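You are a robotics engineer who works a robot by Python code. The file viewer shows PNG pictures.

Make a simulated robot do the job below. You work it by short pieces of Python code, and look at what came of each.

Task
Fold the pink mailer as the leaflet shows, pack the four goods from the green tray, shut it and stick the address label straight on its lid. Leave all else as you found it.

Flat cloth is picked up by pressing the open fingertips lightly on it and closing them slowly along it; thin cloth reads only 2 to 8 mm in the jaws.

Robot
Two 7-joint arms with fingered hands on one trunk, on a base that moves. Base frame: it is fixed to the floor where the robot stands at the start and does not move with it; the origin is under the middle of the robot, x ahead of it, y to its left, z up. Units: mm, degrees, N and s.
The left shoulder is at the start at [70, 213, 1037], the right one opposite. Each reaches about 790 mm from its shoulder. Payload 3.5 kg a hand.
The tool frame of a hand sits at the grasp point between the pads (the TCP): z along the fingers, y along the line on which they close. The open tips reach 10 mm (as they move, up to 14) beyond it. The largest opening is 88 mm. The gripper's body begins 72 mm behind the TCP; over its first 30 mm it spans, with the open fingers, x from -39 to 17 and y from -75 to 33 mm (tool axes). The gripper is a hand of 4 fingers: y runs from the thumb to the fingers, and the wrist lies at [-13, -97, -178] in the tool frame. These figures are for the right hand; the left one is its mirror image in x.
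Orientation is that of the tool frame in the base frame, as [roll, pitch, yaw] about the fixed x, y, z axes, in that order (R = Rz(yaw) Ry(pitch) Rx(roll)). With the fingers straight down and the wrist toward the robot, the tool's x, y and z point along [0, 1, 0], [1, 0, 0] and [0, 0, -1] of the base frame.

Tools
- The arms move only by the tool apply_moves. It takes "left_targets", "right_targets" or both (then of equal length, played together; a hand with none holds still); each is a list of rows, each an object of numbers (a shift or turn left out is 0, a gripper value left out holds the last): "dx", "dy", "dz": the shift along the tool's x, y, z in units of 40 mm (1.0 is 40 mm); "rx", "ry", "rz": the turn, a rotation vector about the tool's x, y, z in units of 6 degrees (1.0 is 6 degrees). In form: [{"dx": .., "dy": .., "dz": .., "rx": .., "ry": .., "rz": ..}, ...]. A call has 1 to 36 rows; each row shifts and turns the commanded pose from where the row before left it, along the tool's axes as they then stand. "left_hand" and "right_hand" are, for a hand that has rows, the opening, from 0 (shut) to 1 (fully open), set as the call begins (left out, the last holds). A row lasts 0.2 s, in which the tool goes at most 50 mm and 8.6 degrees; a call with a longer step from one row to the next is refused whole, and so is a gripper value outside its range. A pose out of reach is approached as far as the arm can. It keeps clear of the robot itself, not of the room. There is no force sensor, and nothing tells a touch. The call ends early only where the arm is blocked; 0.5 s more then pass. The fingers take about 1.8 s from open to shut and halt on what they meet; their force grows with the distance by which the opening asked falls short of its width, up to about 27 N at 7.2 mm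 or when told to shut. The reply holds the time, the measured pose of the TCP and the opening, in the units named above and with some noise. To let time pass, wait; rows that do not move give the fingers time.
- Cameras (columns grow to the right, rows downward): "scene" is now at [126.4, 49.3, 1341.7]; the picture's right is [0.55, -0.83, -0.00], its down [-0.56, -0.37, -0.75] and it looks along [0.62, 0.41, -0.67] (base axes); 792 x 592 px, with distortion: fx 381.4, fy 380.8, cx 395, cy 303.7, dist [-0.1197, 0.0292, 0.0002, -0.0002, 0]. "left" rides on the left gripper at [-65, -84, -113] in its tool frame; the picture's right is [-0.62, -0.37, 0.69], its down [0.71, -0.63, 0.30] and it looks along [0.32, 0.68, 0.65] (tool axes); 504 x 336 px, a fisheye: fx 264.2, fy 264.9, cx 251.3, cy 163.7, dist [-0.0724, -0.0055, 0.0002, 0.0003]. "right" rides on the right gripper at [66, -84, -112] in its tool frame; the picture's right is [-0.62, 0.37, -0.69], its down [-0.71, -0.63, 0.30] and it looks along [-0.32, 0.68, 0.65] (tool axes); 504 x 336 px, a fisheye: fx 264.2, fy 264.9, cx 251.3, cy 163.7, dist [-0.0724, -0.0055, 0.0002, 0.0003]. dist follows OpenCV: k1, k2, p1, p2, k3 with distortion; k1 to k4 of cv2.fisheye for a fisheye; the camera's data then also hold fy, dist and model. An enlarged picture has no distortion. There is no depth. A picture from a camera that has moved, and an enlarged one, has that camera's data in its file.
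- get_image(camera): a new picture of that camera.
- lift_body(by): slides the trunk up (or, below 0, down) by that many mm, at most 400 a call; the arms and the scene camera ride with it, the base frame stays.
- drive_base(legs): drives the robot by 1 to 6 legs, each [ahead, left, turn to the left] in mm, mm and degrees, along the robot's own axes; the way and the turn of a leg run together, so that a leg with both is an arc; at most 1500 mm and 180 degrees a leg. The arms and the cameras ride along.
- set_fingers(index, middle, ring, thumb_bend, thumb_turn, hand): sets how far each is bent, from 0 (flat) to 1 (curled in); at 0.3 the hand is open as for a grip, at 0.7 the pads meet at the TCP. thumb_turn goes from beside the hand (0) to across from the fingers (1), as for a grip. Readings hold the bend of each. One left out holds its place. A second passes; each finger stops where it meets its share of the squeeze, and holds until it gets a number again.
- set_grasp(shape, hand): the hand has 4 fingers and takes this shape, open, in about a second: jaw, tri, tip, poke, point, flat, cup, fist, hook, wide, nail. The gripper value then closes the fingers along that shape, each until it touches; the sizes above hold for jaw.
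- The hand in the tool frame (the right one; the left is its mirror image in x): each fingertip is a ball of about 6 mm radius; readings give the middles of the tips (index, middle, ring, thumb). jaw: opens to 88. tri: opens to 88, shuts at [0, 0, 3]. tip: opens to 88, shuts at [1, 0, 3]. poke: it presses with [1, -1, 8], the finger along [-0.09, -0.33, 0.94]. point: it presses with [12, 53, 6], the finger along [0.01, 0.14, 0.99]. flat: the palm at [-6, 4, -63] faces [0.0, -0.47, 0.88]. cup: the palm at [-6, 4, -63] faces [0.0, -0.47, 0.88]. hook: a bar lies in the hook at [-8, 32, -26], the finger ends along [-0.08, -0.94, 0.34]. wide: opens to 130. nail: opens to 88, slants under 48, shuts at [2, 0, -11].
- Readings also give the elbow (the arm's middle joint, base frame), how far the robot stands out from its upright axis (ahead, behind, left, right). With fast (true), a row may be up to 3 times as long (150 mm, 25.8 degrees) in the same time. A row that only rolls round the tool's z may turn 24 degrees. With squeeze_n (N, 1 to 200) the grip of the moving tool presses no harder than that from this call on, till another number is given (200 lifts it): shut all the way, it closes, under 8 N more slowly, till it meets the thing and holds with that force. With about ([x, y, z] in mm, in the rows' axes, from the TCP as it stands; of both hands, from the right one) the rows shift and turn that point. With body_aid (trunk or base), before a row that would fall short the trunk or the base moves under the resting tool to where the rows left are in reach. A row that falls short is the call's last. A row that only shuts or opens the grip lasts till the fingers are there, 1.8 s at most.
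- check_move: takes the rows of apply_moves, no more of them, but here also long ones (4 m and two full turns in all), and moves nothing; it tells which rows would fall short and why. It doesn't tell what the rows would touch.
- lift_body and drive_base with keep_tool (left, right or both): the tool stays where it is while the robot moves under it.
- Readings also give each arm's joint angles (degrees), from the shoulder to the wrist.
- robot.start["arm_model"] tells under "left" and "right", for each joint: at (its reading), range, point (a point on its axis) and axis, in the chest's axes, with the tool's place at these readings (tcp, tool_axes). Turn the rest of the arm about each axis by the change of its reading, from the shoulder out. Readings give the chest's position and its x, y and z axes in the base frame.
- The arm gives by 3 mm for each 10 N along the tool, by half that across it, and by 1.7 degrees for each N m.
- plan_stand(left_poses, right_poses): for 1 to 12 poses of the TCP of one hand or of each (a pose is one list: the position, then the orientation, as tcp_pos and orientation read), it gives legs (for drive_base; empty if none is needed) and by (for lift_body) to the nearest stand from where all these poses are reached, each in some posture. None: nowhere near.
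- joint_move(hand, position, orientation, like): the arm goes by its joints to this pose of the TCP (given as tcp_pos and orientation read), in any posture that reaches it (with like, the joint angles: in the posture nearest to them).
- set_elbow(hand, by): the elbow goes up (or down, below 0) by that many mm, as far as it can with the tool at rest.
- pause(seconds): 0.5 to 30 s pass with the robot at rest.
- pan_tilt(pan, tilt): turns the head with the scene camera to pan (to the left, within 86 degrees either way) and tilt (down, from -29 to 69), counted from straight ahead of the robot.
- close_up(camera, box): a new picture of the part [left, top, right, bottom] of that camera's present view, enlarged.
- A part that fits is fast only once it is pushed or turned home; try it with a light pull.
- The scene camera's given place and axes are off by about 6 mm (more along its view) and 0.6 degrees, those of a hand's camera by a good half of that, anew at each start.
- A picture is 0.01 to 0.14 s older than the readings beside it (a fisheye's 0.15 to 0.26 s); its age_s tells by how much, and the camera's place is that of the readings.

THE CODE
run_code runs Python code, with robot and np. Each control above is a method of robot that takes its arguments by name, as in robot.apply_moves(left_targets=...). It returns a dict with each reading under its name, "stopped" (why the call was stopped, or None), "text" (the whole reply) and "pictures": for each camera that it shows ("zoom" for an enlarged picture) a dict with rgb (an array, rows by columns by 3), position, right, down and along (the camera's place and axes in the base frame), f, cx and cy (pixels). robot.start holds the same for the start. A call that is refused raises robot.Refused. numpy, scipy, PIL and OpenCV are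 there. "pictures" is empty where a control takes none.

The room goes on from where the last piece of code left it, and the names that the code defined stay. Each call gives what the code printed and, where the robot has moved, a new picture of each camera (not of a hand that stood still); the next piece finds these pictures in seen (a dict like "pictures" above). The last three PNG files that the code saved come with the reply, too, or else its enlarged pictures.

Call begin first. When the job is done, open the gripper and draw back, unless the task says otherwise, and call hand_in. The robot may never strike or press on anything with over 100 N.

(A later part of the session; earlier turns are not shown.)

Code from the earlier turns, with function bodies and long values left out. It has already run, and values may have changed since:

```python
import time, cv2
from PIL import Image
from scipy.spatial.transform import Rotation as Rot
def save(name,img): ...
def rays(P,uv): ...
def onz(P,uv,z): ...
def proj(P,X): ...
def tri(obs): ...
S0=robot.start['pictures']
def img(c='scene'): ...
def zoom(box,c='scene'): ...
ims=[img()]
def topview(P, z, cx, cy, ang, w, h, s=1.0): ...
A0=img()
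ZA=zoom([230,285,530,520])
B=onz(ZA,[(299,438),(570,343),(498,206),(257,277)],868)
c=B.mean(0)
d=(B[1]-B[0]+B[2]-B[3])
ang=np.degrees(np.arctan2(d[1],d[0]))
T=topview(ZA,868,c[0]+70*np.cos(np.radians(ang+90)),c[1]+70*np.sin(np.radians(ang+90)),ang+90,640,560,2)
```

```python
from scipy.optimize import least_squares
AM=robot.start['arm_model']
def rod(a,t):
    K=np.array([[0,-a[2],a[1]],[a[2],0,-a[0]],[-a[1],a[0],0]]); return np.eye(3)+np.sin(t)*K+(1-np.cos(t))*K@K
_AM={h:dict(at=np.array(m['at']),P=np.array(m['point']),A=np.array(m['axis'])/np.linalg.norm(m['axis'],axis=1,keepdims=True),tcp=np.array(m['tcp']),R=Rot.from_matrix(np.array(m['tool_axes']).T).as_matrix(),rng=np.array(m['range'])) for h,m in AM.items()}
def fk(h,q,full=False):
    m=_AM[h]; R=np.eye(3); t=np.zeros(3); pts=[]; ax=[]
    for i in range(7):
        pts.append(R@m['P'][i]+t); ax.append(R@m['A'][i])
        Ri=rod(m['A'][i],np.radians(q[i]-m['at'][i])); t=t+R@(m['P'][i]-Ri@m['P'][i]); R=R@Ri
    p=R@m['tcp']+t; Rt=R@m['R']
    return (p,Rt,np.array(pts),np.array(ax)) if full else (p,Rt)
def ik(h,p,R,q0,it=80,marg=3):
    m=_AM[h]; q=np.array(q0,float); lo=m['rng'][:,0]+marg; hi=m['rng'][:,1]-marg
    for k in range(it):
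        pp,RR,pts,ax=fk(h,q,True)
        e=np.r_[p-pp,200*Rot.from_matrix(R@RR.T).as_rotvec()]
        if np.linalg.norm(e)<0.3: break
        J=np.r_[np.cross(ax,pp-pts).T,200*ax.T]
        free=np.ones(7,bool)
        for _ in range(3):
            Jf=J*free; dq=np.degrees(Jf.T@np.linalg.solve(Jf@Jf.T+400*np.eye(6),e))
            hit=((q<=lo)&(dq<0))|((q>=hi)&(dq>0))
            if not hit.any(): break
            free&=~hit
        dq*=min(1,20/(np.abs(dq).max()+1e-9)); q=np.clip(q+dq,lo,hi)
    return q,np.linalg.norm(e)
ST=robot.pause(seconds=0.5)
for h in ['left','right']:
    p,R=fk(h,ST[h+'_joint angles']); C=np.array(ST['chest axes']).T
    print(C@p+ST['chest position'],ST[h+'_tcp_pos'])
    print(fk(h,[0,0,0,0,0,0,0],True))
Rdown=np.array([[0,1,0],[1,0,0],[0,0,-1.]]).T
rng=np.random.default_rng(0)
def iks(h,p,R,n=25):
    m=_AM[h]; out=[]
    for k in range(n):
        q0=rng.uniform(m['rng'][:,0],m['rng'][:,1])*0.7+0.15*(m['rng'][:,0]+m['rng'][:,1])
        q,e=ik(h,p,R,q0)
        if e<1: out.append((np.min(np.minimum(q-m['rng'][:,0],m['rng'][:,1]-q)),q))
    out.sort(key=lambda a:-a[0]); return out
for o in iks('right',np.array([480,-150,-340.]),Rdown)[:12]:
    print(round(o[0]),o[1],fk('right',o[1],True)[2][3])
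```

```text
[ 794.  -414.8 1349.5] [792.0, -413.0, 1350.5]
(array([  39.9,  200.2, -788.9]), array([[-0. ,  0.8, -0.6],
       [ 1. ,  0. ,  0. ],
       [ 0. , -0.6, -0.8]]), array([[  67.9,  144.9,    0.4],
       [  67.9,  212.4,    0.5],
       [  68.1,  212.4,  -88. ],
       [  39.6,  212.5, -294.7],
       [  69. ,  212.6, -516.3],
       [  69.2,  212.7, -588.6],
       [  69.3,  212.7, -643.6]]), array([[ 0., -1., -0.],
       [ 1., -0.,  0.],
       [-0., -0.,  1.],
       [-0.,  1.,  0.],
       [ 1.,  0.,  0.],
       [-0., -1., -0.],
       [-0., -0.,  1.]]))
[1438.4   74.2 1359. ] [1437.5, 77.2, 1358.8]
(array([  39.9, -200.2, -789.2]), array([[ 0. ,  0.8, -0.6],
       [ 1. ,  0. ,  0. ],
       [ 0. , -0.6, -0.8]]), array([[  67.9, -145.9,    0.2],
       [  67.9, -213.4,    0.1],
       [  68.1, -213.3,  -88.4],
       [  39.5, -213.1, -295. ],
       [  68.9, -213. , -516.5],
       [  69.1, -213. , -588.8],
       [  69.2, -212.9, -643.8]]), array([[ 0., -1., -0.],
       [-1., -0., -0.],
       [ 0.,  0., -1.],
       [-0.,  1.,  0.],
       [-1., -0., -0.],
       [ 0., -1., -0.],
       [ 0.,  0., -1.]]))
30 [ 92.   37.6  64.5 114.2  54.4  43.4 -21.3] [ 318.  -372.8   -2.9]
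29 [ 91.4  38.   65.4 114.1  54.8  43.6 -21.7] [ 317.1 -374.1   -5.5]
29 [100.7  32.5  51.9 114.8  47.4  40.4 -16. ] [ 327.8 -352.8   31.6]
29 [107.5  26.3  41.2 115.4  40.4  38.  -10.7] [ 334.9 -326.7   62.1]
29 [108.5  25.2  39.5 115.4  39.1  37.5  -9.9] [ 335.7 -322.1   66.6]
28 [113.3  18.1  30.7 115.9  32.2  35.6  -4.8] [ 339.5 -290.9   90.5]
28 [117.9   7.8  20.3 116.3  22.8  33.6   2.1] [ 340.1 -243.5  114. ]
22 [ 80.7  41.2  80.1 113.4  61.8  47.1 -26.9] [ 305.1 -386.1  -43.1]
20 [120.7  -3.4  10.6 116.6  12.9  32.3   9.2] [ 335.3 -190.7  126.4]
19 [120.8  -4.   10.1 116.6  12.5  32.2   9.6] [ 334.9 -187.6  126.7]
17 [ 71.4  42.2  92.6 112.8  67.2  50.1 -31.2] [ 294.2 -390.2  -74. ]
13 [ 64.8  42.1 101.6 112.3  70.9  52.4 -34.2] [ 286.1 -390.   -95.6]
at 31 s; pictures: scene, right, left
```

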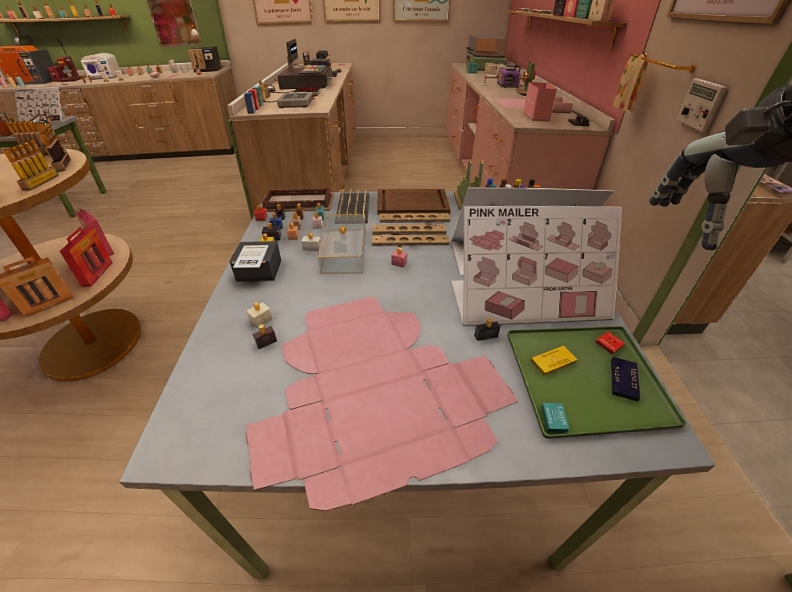

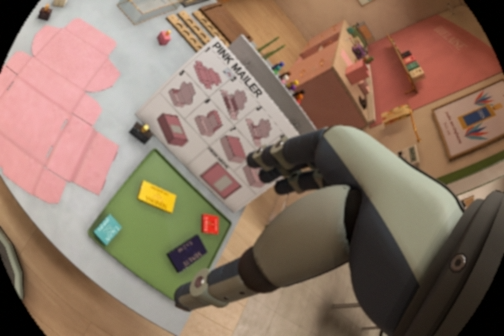

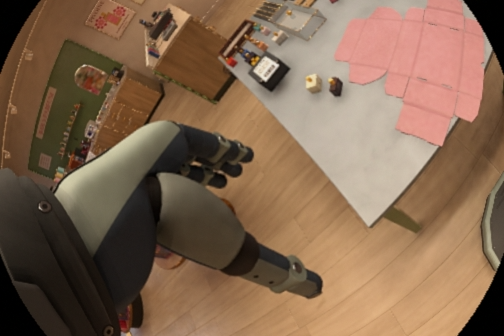

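```python
H1=[zoom(b) for b in ([235,400,375,520],[420,335,540,445],[270,290,430,400])]
r=robot.lift_body(by=-370); print(r['stopped'],r['right_tcp_pos'],r['robot x, y, heading'])
robot.pan_tilt(pan=0,tilt=25)
A1=img()
def zoom_at(X,half=66,P=None,c='scene'):
    P=P or img(c); u,v=proj(P,X)[0]; H,W=P['rgb'].shape[:2]; hv=half*H/W
    u=np.clip(u,half,W-half); v=np.clip(v,hv,H-hv)
    return zoom([u-half,v-hv,u+half,v+hv],c)
def Mf(c,ang):
    a=np.radians(ang); R=np.array([[np.cos(a),-np.sin(a),0],[np.sin(a),np.cos(a),0],[0,0,1]]); return np.array(c,float),R
Mc,MR=Mf(c,ang)
def W(p): return Mc+np.asarray(p,float)@MR.T
L1=[zoom_at(W(p),h,A1) for p,h in (([-200,-40,0],110),([220,0,0],80),([0,250,0],90))]
```

```text
None [1437.1, 76.0, 989.5] [1344.8, -519.1, 113.6]
at 37 s; pictures: scene, right, left, 038_zoom.png, 039_zoom.png, 040_zoom.png
```

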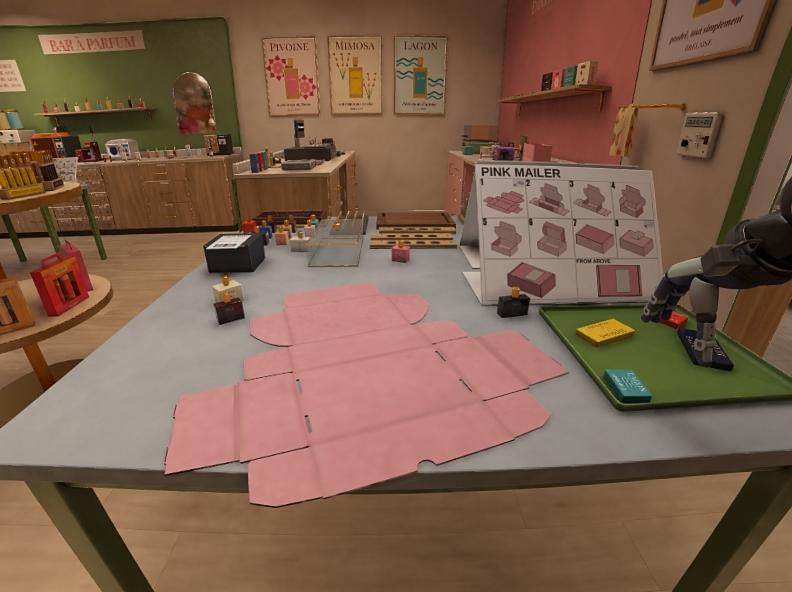

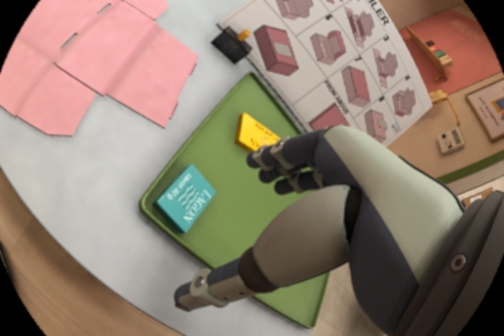

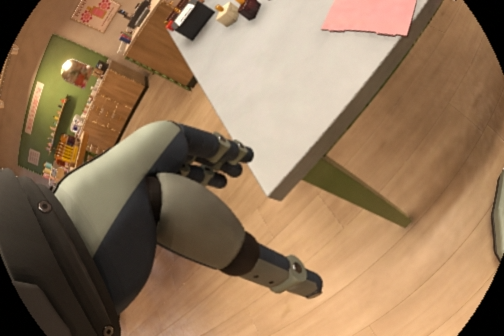

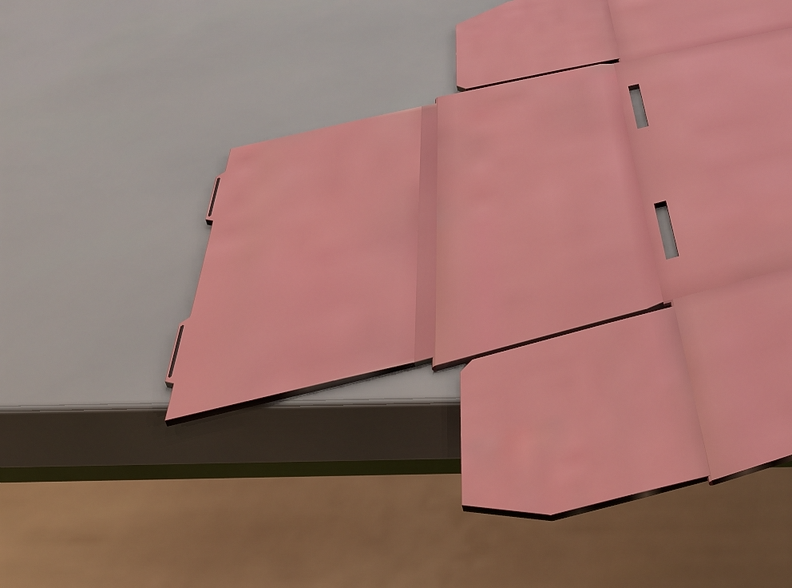

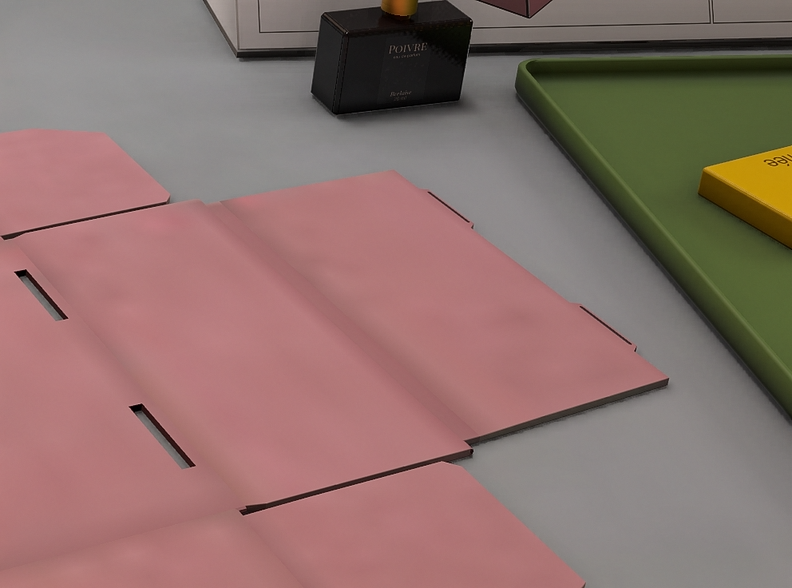

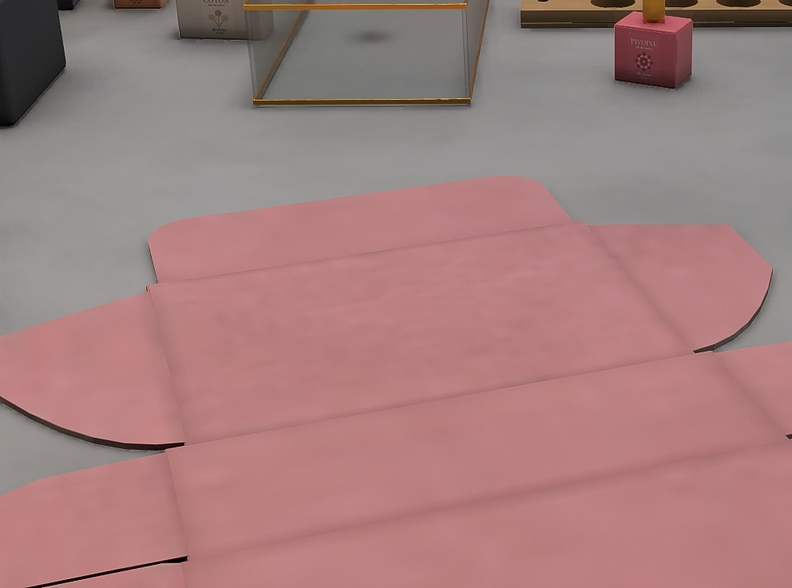

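```python
from PIL import ImageDraw
def boxview(P,z,x0,x1,y0,y1,s=3,grid=20):
    cc=W([(x0+x1)/2,(y0+y1)/2,0]); an=np.degrees(np.arctan2(MR[1,1],MR[0,1]))
    T=topview(P,z,cc[0],cc[1],an,x1-x0,y1-y0,s); I=Image.fromarray(T); D=ImageDraw.Draw(I)
    if grid:
        for x in range(int(np.ceil(x0/grid))*grid,int(x1),grid):
            D.line([((x-x0)*s,0),((x-x0)*s,8)],fill=(0,0,255)); D.text(((x-x0)*s+2,8),str(x),fill=(0,0,255))
            for y in range(int(np.ceil(y0/grid))*grid,int(y1),grid):
                u,v=(x-x0)*s,(y1-y)*s; D.line([(u-2,v),(u+2,v)],fill=(0,0,255)); D.line([(u,v-2),(u,v+2)],fill=(0,0,255))
        for y in range(int(np.ceil(y0/grid))*grid,int(y1),grid):
            D.text((2,(y1-y)*s-5),str(y),fill=(0,0,255))
    return np.array(I)
a=boxview(H1[0],868,-300,-80,-170,110); b=boxview(L1[0],868,-300,-80,-170,110)
save('a.png',np.hstack([a,b]))
a=boxview(H1[1],868,80,300,-120,160); b=boxview(L1[1],868,80,300,-120,160)
save('b.png',np.hstack([a,b]))
a=boxview(H1[2],868,-200,200,130,400,2); b=boxview(L1[2],868,-200,200,130,400,2)
save('c.png',np.hstack([a,b]))
print((H1[0]['position']-Mc)@MR,(L1[0]['position']-Mc)@MR)
```

```text
[-137.  -425.3  675.3] [-134.4 -418.5  330.6]
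at 37 s; pictures: a.png, b.png, c.png
```

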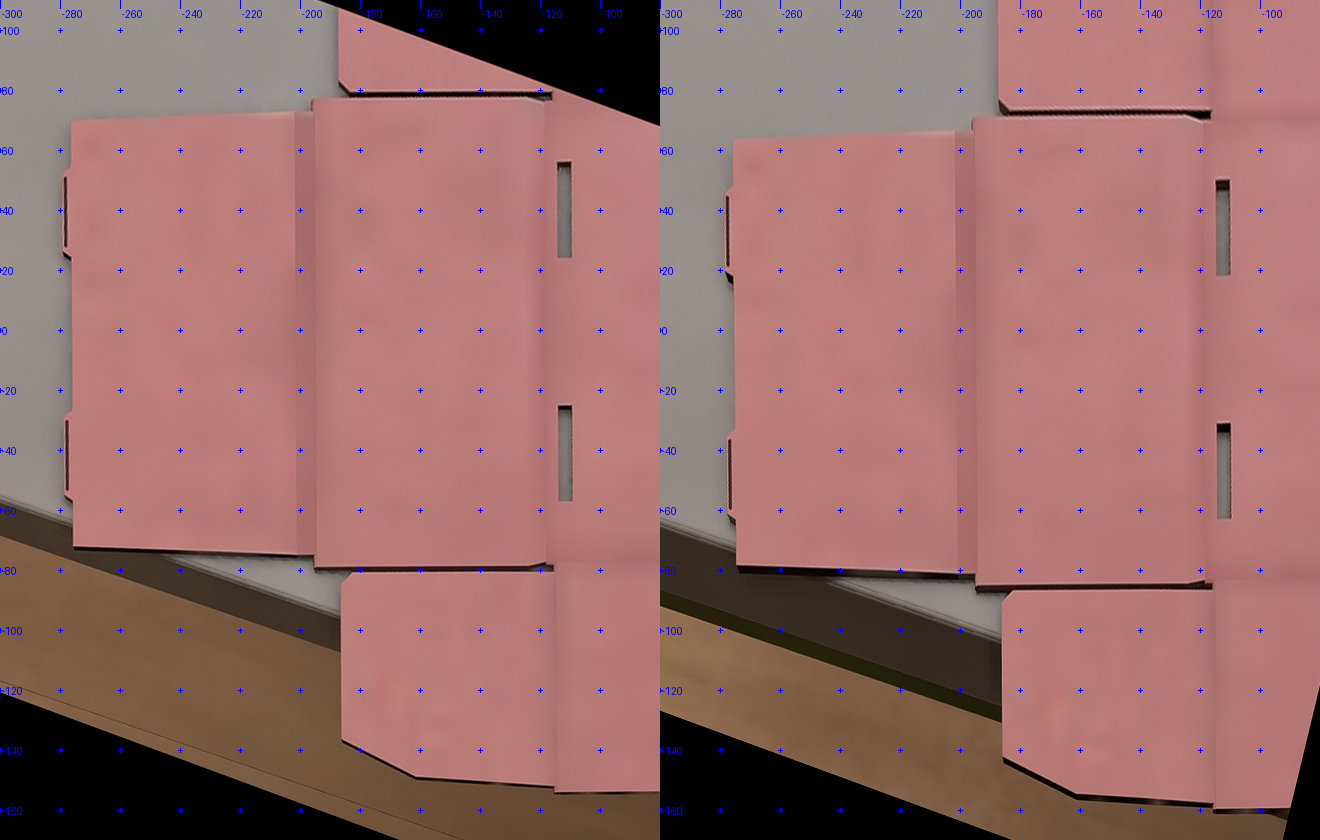

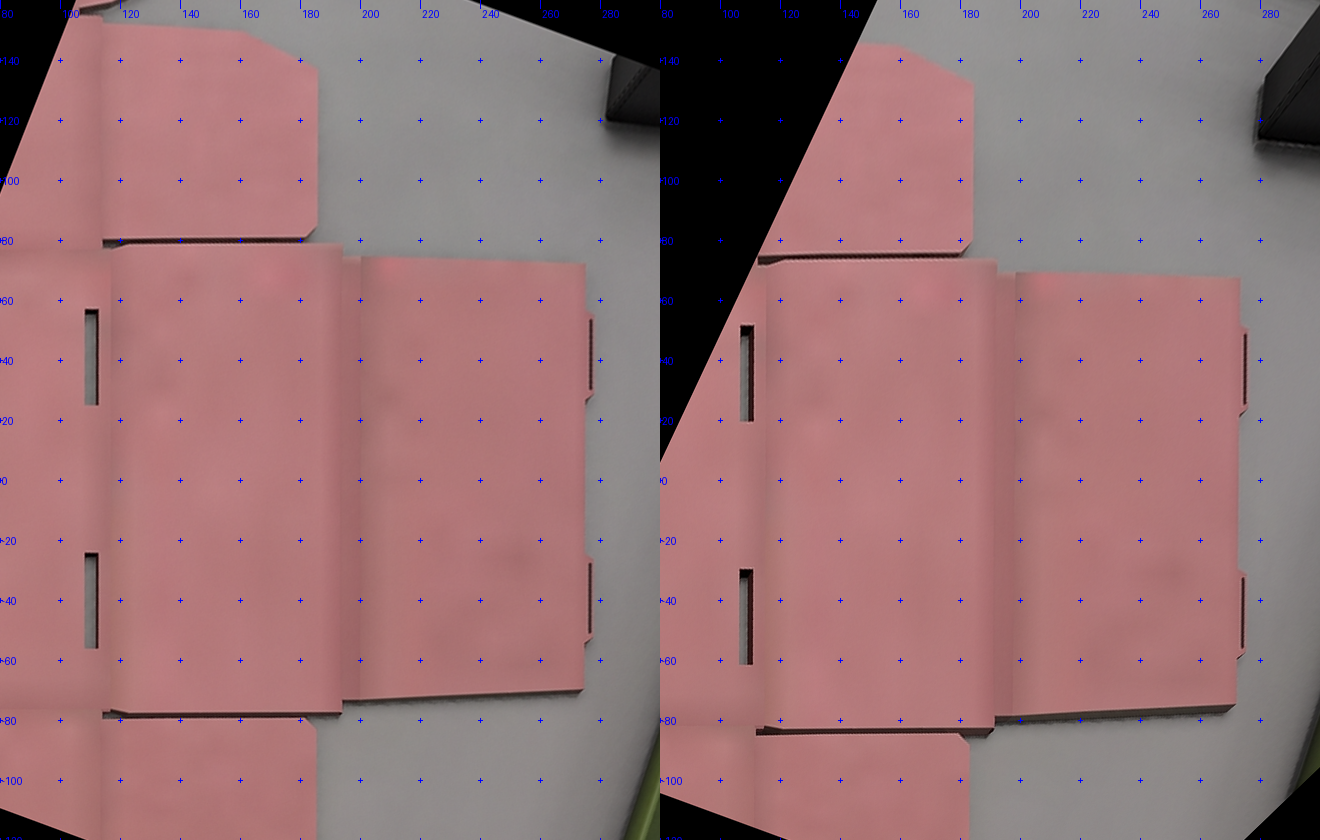

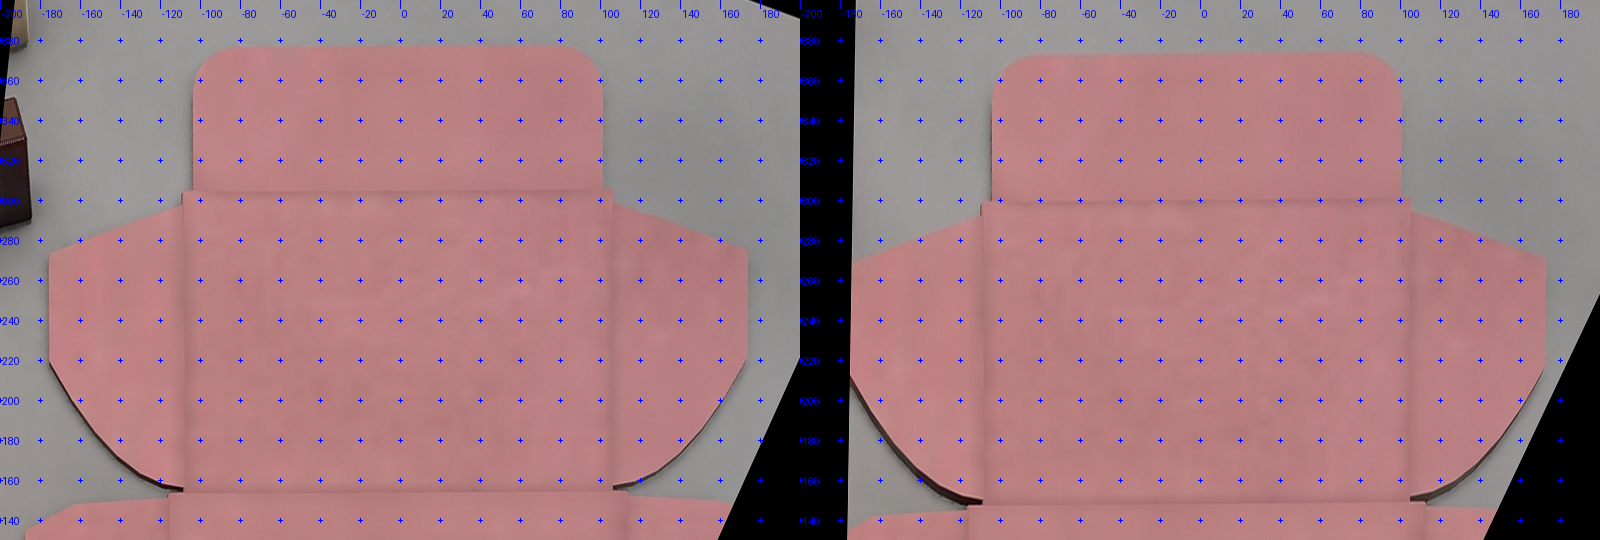

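```python
H2=['left','right']
def Rrpy(o): return Rot.from_euler('xyz',o,degrees=True).as_matrix()
def meas(h): return np.array(ST[h+'_tcp_pos']),Rrpy(ST[h+'_orientation'])
CMD={}
def upd(r):
    global ST
    ST=r
    if r.get('stopped'): print('STOPPED:',r['stopped'])
    return r
def sync(hs=H2):
    for h in hs: CMD[h]=meas(h)
def unit(v): v=np.array(v,float); return v/np.linalg.norm(v)
def ori(z,y):
    z=unit(z); y=np.array(y,float); y=unit(y-z*(y@z)); return np.c_[np.cross(y,z),y,z]
def mkrows(wps,step,rstep):
    hs=list(wps); n=len(wps[hs[0]]); cur={h:CMD[h] for h in hs}; rows={h:[] for h in hs}; poses={h:[] for h in hs}
    for i in range(n):
        k=1; D={}
        for h in hs:
            p,R=wps[h][i]; rv=Rot.from_matrix(cur[h][1].T@R).as_rotvec(); dp=np.array(p)-cur[h][0]; D[h]=(cur[h],dp,rv)
            k=max(k,int(np.ceil(np.linalg.norm(dp)/step-1e-6)),int(np.ceil(np.degrees(np.linalg.norm(rv))/rstep-1e-6)))
        for j in range(1,k+1):
            for h in hs:
                (p0,R0),dp,rv=D[h]; p=p0+dp*j/k; R=R0@Rot.from_rotvec(rv*j/k).as_matrix()
                d=cur[h][1].T@(p-cur[h][0])/40; w=np.degrees(rv/k)/6
                rows[h].append(dict(dx=float(d[0]),dy=float(d[1]),dz=float(d[2]),rx=float(w[0]),ry=float(w[1]),rz=float(w[2]))); poses[h].append((p,R)); cur[h]=(p,R)
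    return rows,poses
def run(wps,step=30,rstep=7,grip=None,check=True,**kw):
    rows,poses=mkrows(wps,step,rstep); hs=list(wps); n=len(rows[hs[0]])
    for a in range(0,n,36):
        args={h+'_targets':rows[h][a:a+36] for h in hs}
        if grip and a==0:
            for h,g in grip.items(): args[h+'_hand']=float(g)
        r=upd(robot.apply_moves(**args,**kw))
        if r['stopped']:
            sync(hs); raise RuntimeError('stopped: '+str(r['stopped']))
        for h in hs: CMD[h]=poses[h][min(a+35,n-1)]
    return r
def chk(wps):
    rows,poses=mkrows(wps,1000,90)
    r=robot.check_move(**{h+'_targets':rows[h] for h in wps}); return r['text']
def err(h):
    p,R=meas(h); return (p-CMD[h][0])@MR, np.degrees(Rot.from_matrix(R@CMD[h][1].T).as_rotvec())@MR
def B(p): return (np.asarray(p,float)-Mc)@MR
def tips(h):
    p,R=meas(h); return B(p+np.array(ST[h+'_fingertips'])@R.T)
def status(hs=H2):
    for h in hs:
        e=err(h); print(h,'tcp',B(meas(h)[0]),'err',e[0],e[1],'gap',ST[h+'_finger_gap'],'bend',ST[h+'_bend'],'\n   q',np.array(ST[h+'_joint angles']),'elb',B(ST[h+'_elbow']),'\n   tips',tips(h).round(1).tolist())
upd(robot.lift_body(by=370)); upd(robot.pan_tilt(pan=0,tilt=45)); upd(robot.pause(seconds=1)); sync()
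# table frame: origin at front edge
Mc0,MR0=Mc.copy(),MR.copy()
E=onz(A0,[(120,481),(713,464)],864); print(E, np.degrees(np.arctan2(*(E[1]-E[0])[1::-1])))
tang=np.degrees(np.arctan2(*(E[1]-E[0])[1::-1]))
Mc,MR=Mf(E[0]+unit(E[1]-E[0])*480,tang); Tc,TR=Mc.copy(),MR.copy()
print('robot',B(ST['chest position']),'mailer',B(Mc0)); status()
DOWN=ori([0,0,-1],[0,1,0])
def PB(p,R): return (W(p),MR@R)
wp={'left':[PB([-200,60,250],DOWN)],'right':[PB([200,60,250],DOWN)]}
print(chk(wp))
```

```text
[[ 699.2 -333.5  864. ]
 [1733.5  150.8  864. ]] 25.089894976169756
robot [  24.8 -439.6  371.5] mailer [ 18.9 146.7   4. ]
left tcp [-428.2 -109.8  485.1] err [0. 0. 0.] [0. 0. 0.] gap 87.4 bend [0.3, 0.3, 0.3, 0.3, 0.97] 
   q [169.8   1.4 -83.9  90.7 -81.9 -42.7  -2.9] elb [-220.7 -310.7  665.7] 
   tips [[-422.7, -60.9, 483.4], [-436.4, -59.7, 480.9], [-450.1, -59.0, 485.3], [-428.5, -159.9, 483.7]]
right tcp [363.4  59.1 495.1] err [0. 0. 0.] [0. 0. 0.] gap 87.9 bend [0.3, 0.3, 0.3, 0.3, 0.97] 
   q [161.3  -5.9 -49.9  77.4 -62.2 -40.8  20.6] elb [ 234.5 -262.4  647.3] 
   tips [[360.0, 108.2, 493.2], [373.7, 108.9, 491.5], [388.0, 109.0, 495.2], [362.2, 8.4, 494.0]]
left hand would fall short: row 1 (row 1: the arm would meet the robot's body; short by 184.0 mm and 0.0 degrees; another posture of the arm reaches the last pose; with body_aid the robot looks for a place from which the rows are in reach)
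left fingertips at the last pose, as now bent (base frame): [[912.0, -116.0, 1113.0], [899.0, -121.0, 1112.0], [886.0, -127.0, 1115.0], [949.0, -207.0, 1114.0]]
right fingertips at the last pose, as now bent (base frame): [[1265.0, 50.0, 1112.0], [1277.0, 57.0, 1111.0], [1290.0, 63.0, 1114.0], [1311.0, -38.0, 1113.0]]
at 44 s; pictures: scene, right, left
```

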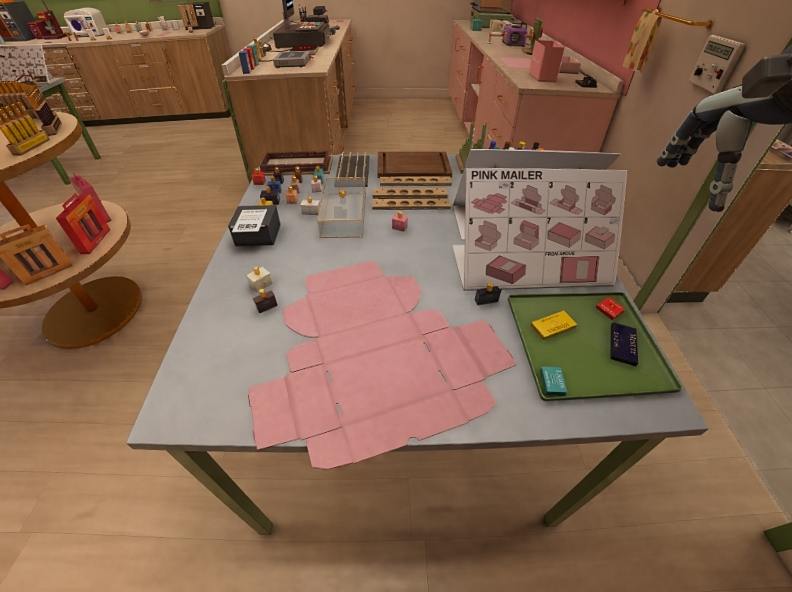

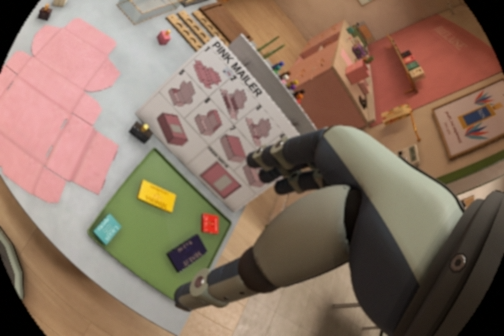

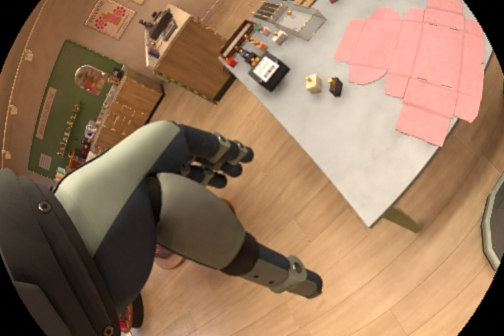

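```python
def tochest(p,R):
    C=np.array(ST['chest axes']).T; return C.T@(np.asarray(p)-ST['chest position']),C.T@R
def fromchest(p): return np.array(ST['chest position'])+np.asarray(p)@np.array(ST['chest axes'])
def sols(h,p,R,n=20,show=6):
    o=iks(h,*tochest(*PB(p,R)),n)
    for m,q in o[:show]: print(h,round(m),q,'elbow',B(fromchest(fk(h,q,True)[2][3])))
    if not o: print(h,'no solution')
    return o
def jmove(h,p,R,like=None):
    P,RR=PB(p,R); kw={} if like is None else dict(like=[float(x) for x in like])
    upd(robot.joint_move(hand=h,position=P.tolist(),orientation=Rot.from_matrix(RR).as_euler('xyz',degrees=True).tolist(),**kw)); CMD[h]=(P,RR)
oL=sols('left',[-200,60,250],DOWN); oR=sols('right',[220,60,250],DOWN)
jmove('left',[-200,60,250],DOWN,oL[0][1]); jmove('right',[220,60,250],DOWN,oR[0][1]); status()
```

```text
left 23 [147.1  43.5  39.9 120.1  52.5   4.2 -20.3] elbow [-372.8 -221.5  550. ]
left 21 [148.9  41.9  36.9 120.3  49.9   3.6 -19.6] elbow [-367.2 -224.1  557.7]
left 15 [155.   33.9  24.8 121.   38.2   1.4 -16.4] elbow [-337.6 -233.9  588.9]
left 14 [130.8  52.1  64.5 118.6  69.6   8.8 -24.5] elbow [-399.3 -201.5  494.3]
left 9 [160.6  15.4   5.5 121.9  13.8  -1.2  -9.2] elbow [-259.3 -243.8  631.1]
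left 9 [156.6 -14.  -21.2 121.6 -24.5  -0.3   2.2] elbow [-121.9 -229.1  626.1]
right 26 [138.3  38.5  52.  117.6  57.8   5.4 -16.6] elbow [ 409.1 -203.7  543.1]
right 21 [133.6  41.   59.1 117.1  63.3   7.  -18. ] elbow [ 418.2 -196.6  525.7]
right 18 [151.7  25.4  29.1 119.2  36.    0.8 -10.2] elbow [ 356.4 -227.2  599.8]
right 18 [152.3  24.4  27.9 119.3  34.6   0.5  -9.8] elbow [ 352.2 -228.4  602.6]
right 18 [130.6  42.2  63.4 116.8  66.3   8.  -18.8] elbow [ 422.5 -192.6  515.6]
right 14 [155.9  16.7  19.1 119.8  24.   -0.8  -6.4] elbow [ 318.4 -236.6  621. ]
left tcp [-200.7   60.9  249.9] err [-0.7  0.9 -0.1] [ 0.   0.1 -0.1] gap 87.6 bend [0.3, 0.3, 0.3, 0.3, 0.97] 
   q [147.3  44.   40.2 120.4  52.9   4.3 -20.6] elb [-374.7 -221.6  551.9] 
   tips [[-196.2, 109.9, 248.3], [-209.9, 110.8, 245.8], [-223.6, 111.2, 250.2], [-199.8, 10.8, 248.4]]
right tcp [219.9  60.2 249.7] err [-0.1  0.2 -0.3] [-0.1  0.  -0.1] gap 87.8 bend [0.3, 0.3, 0.3, 0.3, 0.97] 
   q [138.8  38.7  52.1 118.2  58.1   5.4 -16. ] elb [ 409.1 -206.3  544.5] 
   tips [[215.6, 109.2, 247.8], [229.3, 110.2, 246.1], [243.5, 110.5, 249.8], [219.6, 9.5, 248.6]]
at 52 s; pictures: scene, right, left
```

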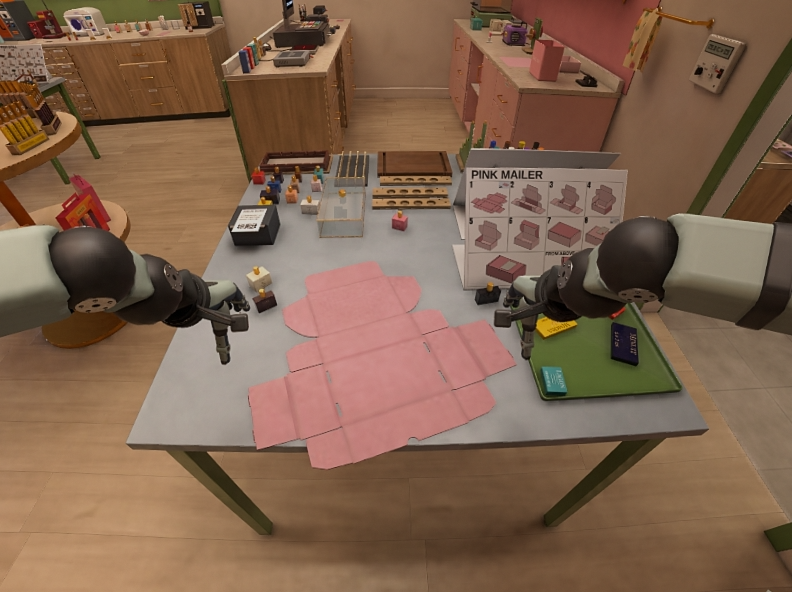

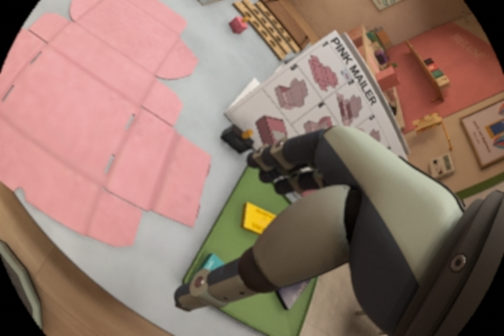

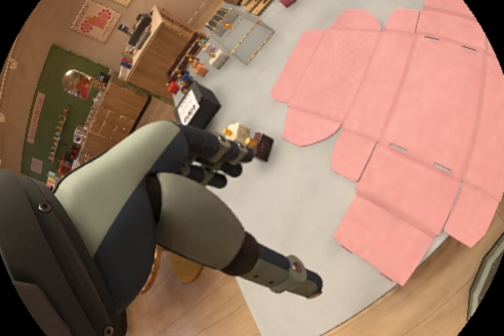

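```python
Rs=ori([-1,0.2,-0.2],[0,0.75,0.66])
wp={'right':[PB([20,40,260],Rs)]}
print(chk(wp)); run(wp); status(['right'])
SH={}
def zat(p,half=66,c='scene'): return zoom_at(W(p),half,None,c)
outs=[]
for shape,g in [('nail',1),('nail',0.5),('nail',0.25),('nail',0),('poke',None),('point',None),('flat',None),('tip',0),('jaw',0)]:
    upd(robot.set_grasp(shape=shape,hand='right'))
    if g is not None: run({'right':[CMD['right']]},grip={'right':g})
    upd(robot.pause(seconds=0.5))
    print(shape,g,ST['right_finger_gap'],ST['right_bend'],ST['right_fingertips'])
    z=zat([55,40,262],75); SH[shape,g]=z; outs.append(cv2.resize(z['rgb'],(528,395),interpolation=cv2.INTER_AREA))
save('shapes.png',np.vstack([np.hstack(outs[i:i+3]) for i in (0,3,6)]))
```

```text
every row is in reach
right fingertips at the last pose, as now bent (base frame): [[1119.0, -56.0, 1160.0], [1117.0, -46.0, 1150.0], [1119.0, -35.0, 1141.0], [1149.0, -120.0, 1091.0]]
right tcp [ 20.8  38.5 258.8] err [ 0.8 -1.5 -1.2] [ 0. -0. -0.] gap 87.8 bend [0.3, 0.3, 0.3, 0.3, 0.97] 
   q [ 80.7  44.3  59.3 116.4 -50.7   8.1 -67.1] elb [ 434.2 -157.8  318.7] 
   tips [[18.7, 72.6, 294.2], [20.8, 82.4, 284.6], [28.2, 91.0, 275.4], [18.8, 0.7, 225.0]]
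nail 1 87.7 [0.3, 0.93, 0.95, 0.3, 0.97] [[1.6, 48.7, 2.6], [-6.3, -3.0, -39.9], [-21.1, -6.0, -46.4], [0.2, -50.7, 1.2]]
nail 0.5 44.0 [0.57, 0.93, 0.95, 0.38, 1.0] [[0.3, 28.8, -10.9], [-6.3, -3.0, -39.9], [-20.6, -6.0, -46.3], [-0.5, -28.7, -12.4]]
nail 0.25 22.3 [0.71, 0.93, 0.95, 0.5, 1.0] [[2.4, 16.7, -10.4], [-6.3, -3.0, -39.9], [-20.6, -6.0, -46.3], [2.0, -16.4, -11.5]]
nail 0 0.0 [0.77, 0.96, 0.98, 0.54, 1.0] [[4.5, 1.5, -11.1], [-7.3, -2.8, -43.1], [-21.2, -5.8, -50.1], [1.1, -5.4, -11.9]]
poke None 0.0 [0.71, 0.92, 0.95, 1.0, 1.0] [[2.0, -1.1, 2.0], [-7.8, -3.4, -39.1], [-20.9, -6.0, -47.3], [6.3, -3.3, -33.8]]
point None 0.0 [0.29, 1.0, 1.0, 0.99, 0.86] [[11.8, 50.0, 1.8], [-8.2, -6.5, -47.9], [-21.1, -8.3, -51.8], [14.6, 26.1, -23.2]]
flat None 80.7 [0.03, 0.0, 0.0, 0.33, 0.0] [[9.8, 79.6, -18.2], [-8.9, 87.2, -13.7], [-26.7, 82.4, -20.1], [35.7, 48.1, -39.7]]
tip 0 0.0 [0.77, 0.96, 0.98, 0.77, 1.0] [[3.2, -14.7, -5.8], [-6.4, -2.0, -44.2], [-21.4, -5.8, -50.7], [-5.3, 6.7, -3.5]]
jaw 0 1.3 [0.56, 0.71, 0.71, 0.7, 1.0] [[5.0, 20.6, 2.8], [-8.5, 3.1, 4.4], [-22.7, 3.6, 0.1], [-0.3, -3.5, 3.4]]
at 89 s; pictures: scene, right, shapes.png
```

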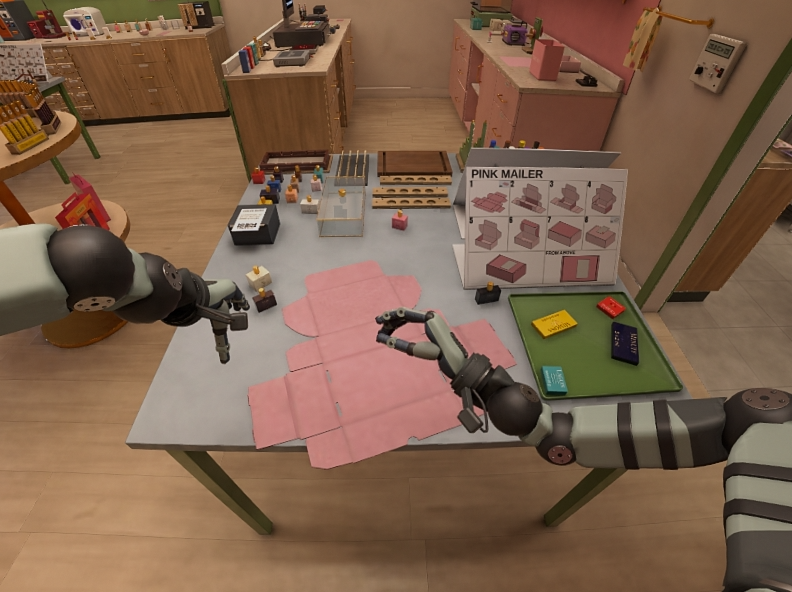

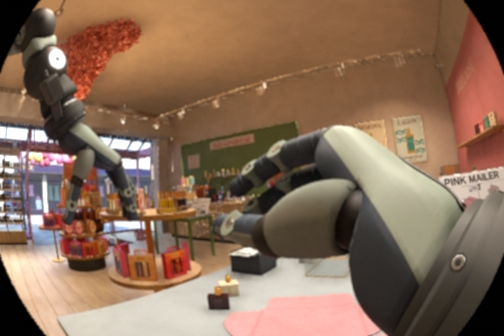

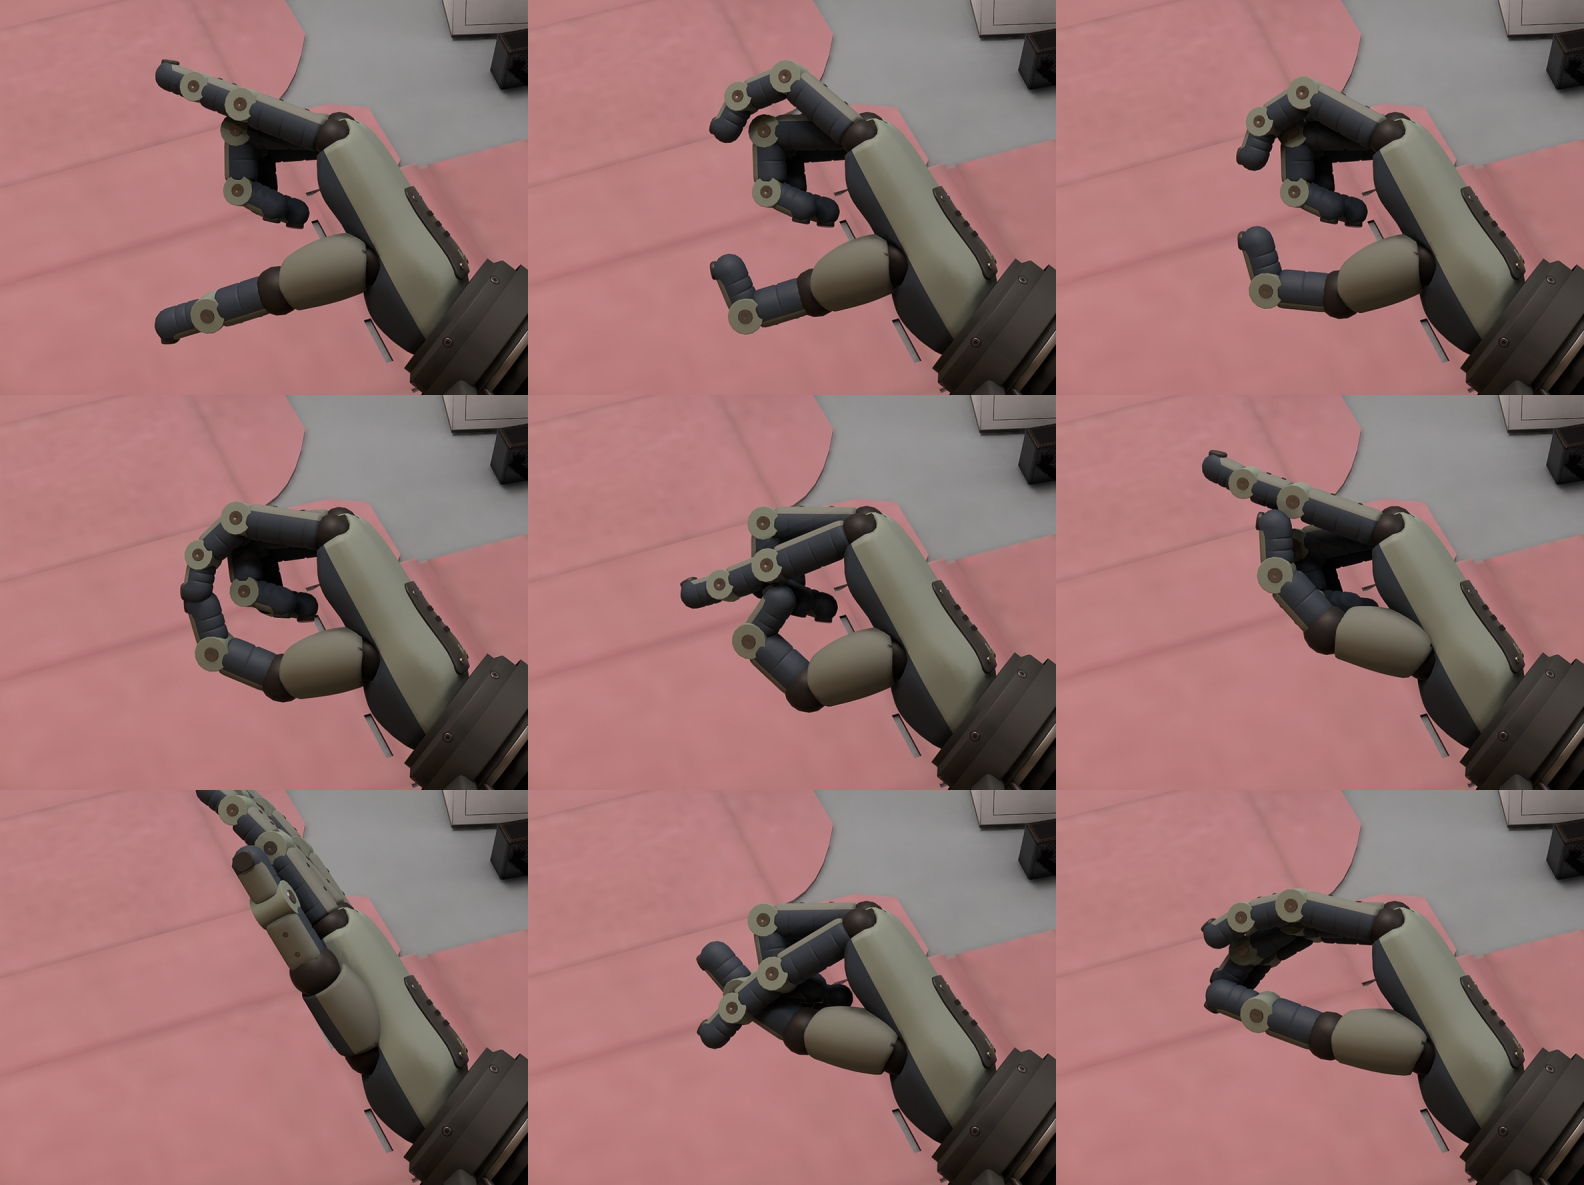

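```python
upd(robot.set_grasp(shape='jaw',hand='right'))
FC={}
upd(robot.set_fingers(thumb_bend=0.1,thumb_turn=1,hand='right'))
for b in [0,0.15,0.3,0.45,0.6,0.7,0.85,1.0]:
    upd(robot.set_fingers(index=b,middle=b,ring=b,hand='right')); FC[b]=ST['right_fingertips']; print(b,ST['right_bend'],ST['right_fingertips'])
upd(robot.set_fingers(index=0,middle=0,ring=0,hand='right'))
for tt in [1,0.5,0]:
  for b in [0,0.3,0.5,0.7,1.0]:
    upd(robot.set_fingers(thumb_bend=b,thumb_turn=tt,hand='right')); print('thumb',b,tt,ST['right_bend'][3:],ST['right_fingertips'][3])
upd(robot.set_grasp(shape='poke',hand='right'))
CAL=[]
def calshot(h):
    upd(robot.pause(seconds=0.6)); p,R=meas(h); X=p+R@np.array(ST[h+'_fingertips'][0])
    z=zoom_at(X,66); CAL.append(dict(X=X,P=z,R=R,h=h))
Rc=ori([-0.8,0.3,-0.5],[0.2,0.85,0.35])
for p in [(150,40,260),(-30,60,260),(-30,250,200),(170,200,200),(200,30,70),(0,20,70),(-60,200,70),(120,220,70)]:
    run({'right':[PB(p,Rc)]}); calshot('right')
run({'right':[PB((230,60,220),Rc)]})
def calcrop(cc,P=None,n=60,k=3):
    P=P or cc['P']; u,v=proj(P,cc['X'])[0]; 
    M=np.array([[k,0,k*(n-u)],[0,k,k*(n-v)]]); I=cv2.warpAffine(P['rgb'],M,(2*n*k,2*n*k),flags=cv2.INTER_CUBIC)
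    rr=6*P['f']/((cc['X']-P['position'])@P['along'])
    I=np.ascontiguousarray(I); cv2.circle(I,(n*k,n*k),int(rr*k),(0,255,0),1); return I
ims_=[calcrop(c_) for c_ in CAL]
save('cal.png',np.vstack([np.hstack(ims_[:4]),np.hstack(ims_[4:8])]))
```

```text
0 [0.12, 0.07, 0.03, 0.09, 0.96] [[8.9, 68.2, -8.6], [-9.0, 82.0, -9.8], [-27.2, 79.4, -18.7], [1.7, -62.9, -5.1]]
0.15 [0.15, 0.15, 0.16, 0.08, 0.96] [[7.6, 66.5, -7.4], [-9.0, 70.8, -2.4], [-25.0, 66.9, -8.0], [1.7, -62.9, -5.1]]
0.3 [0.31, 0.29, 0.3, 0.06, 0.96] [[5.4, 48.0, 2.8], [-9.1, 51.0, 4.1], [-23.3, 50.2, 0.2], [0.8, -62.9, -4.0]]
0.45 [0.41, 0.45, 0.45, 0.06, 0.96] [[5.7, 38.2, 3.8], [-8.8, 34.3, 4.0], [-23.2, 33.7, -1.1], [1.1, -62.8, -5.2]]
0.6 [0.6, 0.6, 0.6, 0.06, 0.96] [[4.8, 17.5, 4.5], [-9.0, 16.7, 4.0], [-22.8, 16.9, -0.7], [1.1, -62.8, -5.2]]
0.7 [0.7, 0.7, 0.7, 0.05, 0.96] [[5.0, 6.4, 3.2], [-9.2, 5.8, 3.3], [-22.3, 6.0, -0.3], [1.1, -62.8, -5.2]]
0.85 [0.78, 0.82, 0.81, 0.05, 0.96] [[4.2, -7.3, -6.9], [-8.3, -11.4, -16.2], [-20.9, -12.6, -18.2], [1.1, -62.8, -5.2]]
1.0 [0.88, 0.95, 0.94, 0.06, 0.97] [[3.6, -15.0, -27.7], [-7.6, -12.6, -41.4], [-19.6, -17.1, -42.2], [1.1, -62.8, -5.2]]
thumb 0 1 [0.11, 0.94] [2.6, -63.1, -3.9]
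thumb 0.3 1 [0.32, 1.0] [-0.3, -49.9, 1.4]
thumb 0.5 1 [0.32, 1.0] [-0.6, -38.9, 3.1]
thumb 0.7 1 [0.19, 1.0] [-0.6, -11.5, 4.2]
thumb 1.0 1 [0.75, 0.86] [3.8, 14.2, -3.8]
thumb 0 0.5 [0.13, 0.41] [60.7, -53.8, -22.4]
thumb 0.3 0.5 [0.31, 0.5] [59.3, -46.7, -18.2]
thumb 0.5 0.5 [0.24, 0.54] [59.3, -36.1, -14.0]
thumb 0.7 0.5 [0.33, 0.48] [52.4, -14.6, -9.2]
thumb 1.0 0.5 [1.0, 0.25] [30.4, 29.1, -29.7]
thumb 0 0 [0.0, 0.04] [90.3, -37.5, -74.7]
thumb 0.3 0 [0.35, 0.03] [90.9, -24.2, -66.9]
thumb 0.5 0 [0.4, 0.11] [85.1, -4.1, -61.0]
thumb 0.7 0 [0.34, 0.14] [77.2, 13.9, -52.8]
thumb 1.0 0 [0.98, 0.24] [39.4, 35.9, -43.6]
at 146 s; pictures: scene, right, cal.png
```

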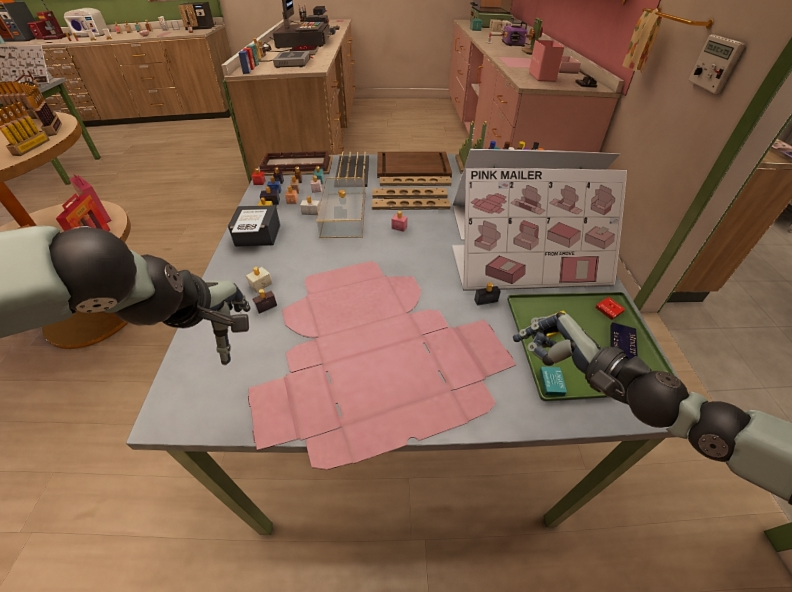

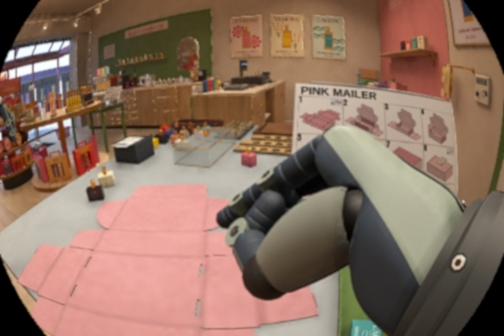

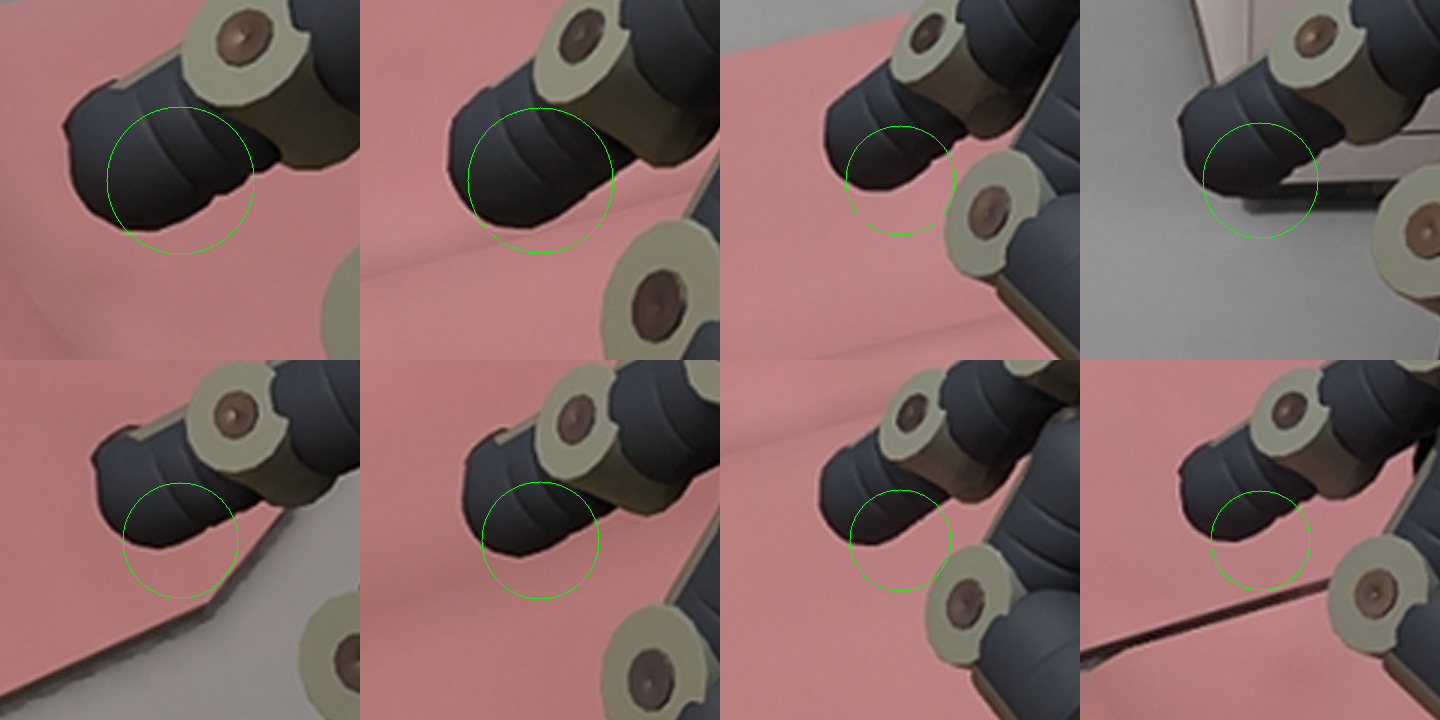

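```python
MX=np.diag([-1.,1,1])
def mirR(R): return MX@R@MX
def mirp(p): return MX@np.asarray(p,float)
upd(robot.set_grasp(shape='poke',hand='left'))
for p in [(-200,60,260),(-200,200,180),(-260,60,60),(-100,130,60)]:
    run({'left':[PB(p,mirR(Rc))]}); calshot('left')
run({'left':[PB((-230,60,220),mirR(Rc))]})
ims_=[calcrop(c_) for c_ in CAL[8:]]
save('cal.png',np.hstack(ims_))
```

```text
at 162 s; pictures: scene, left, cal.png
```

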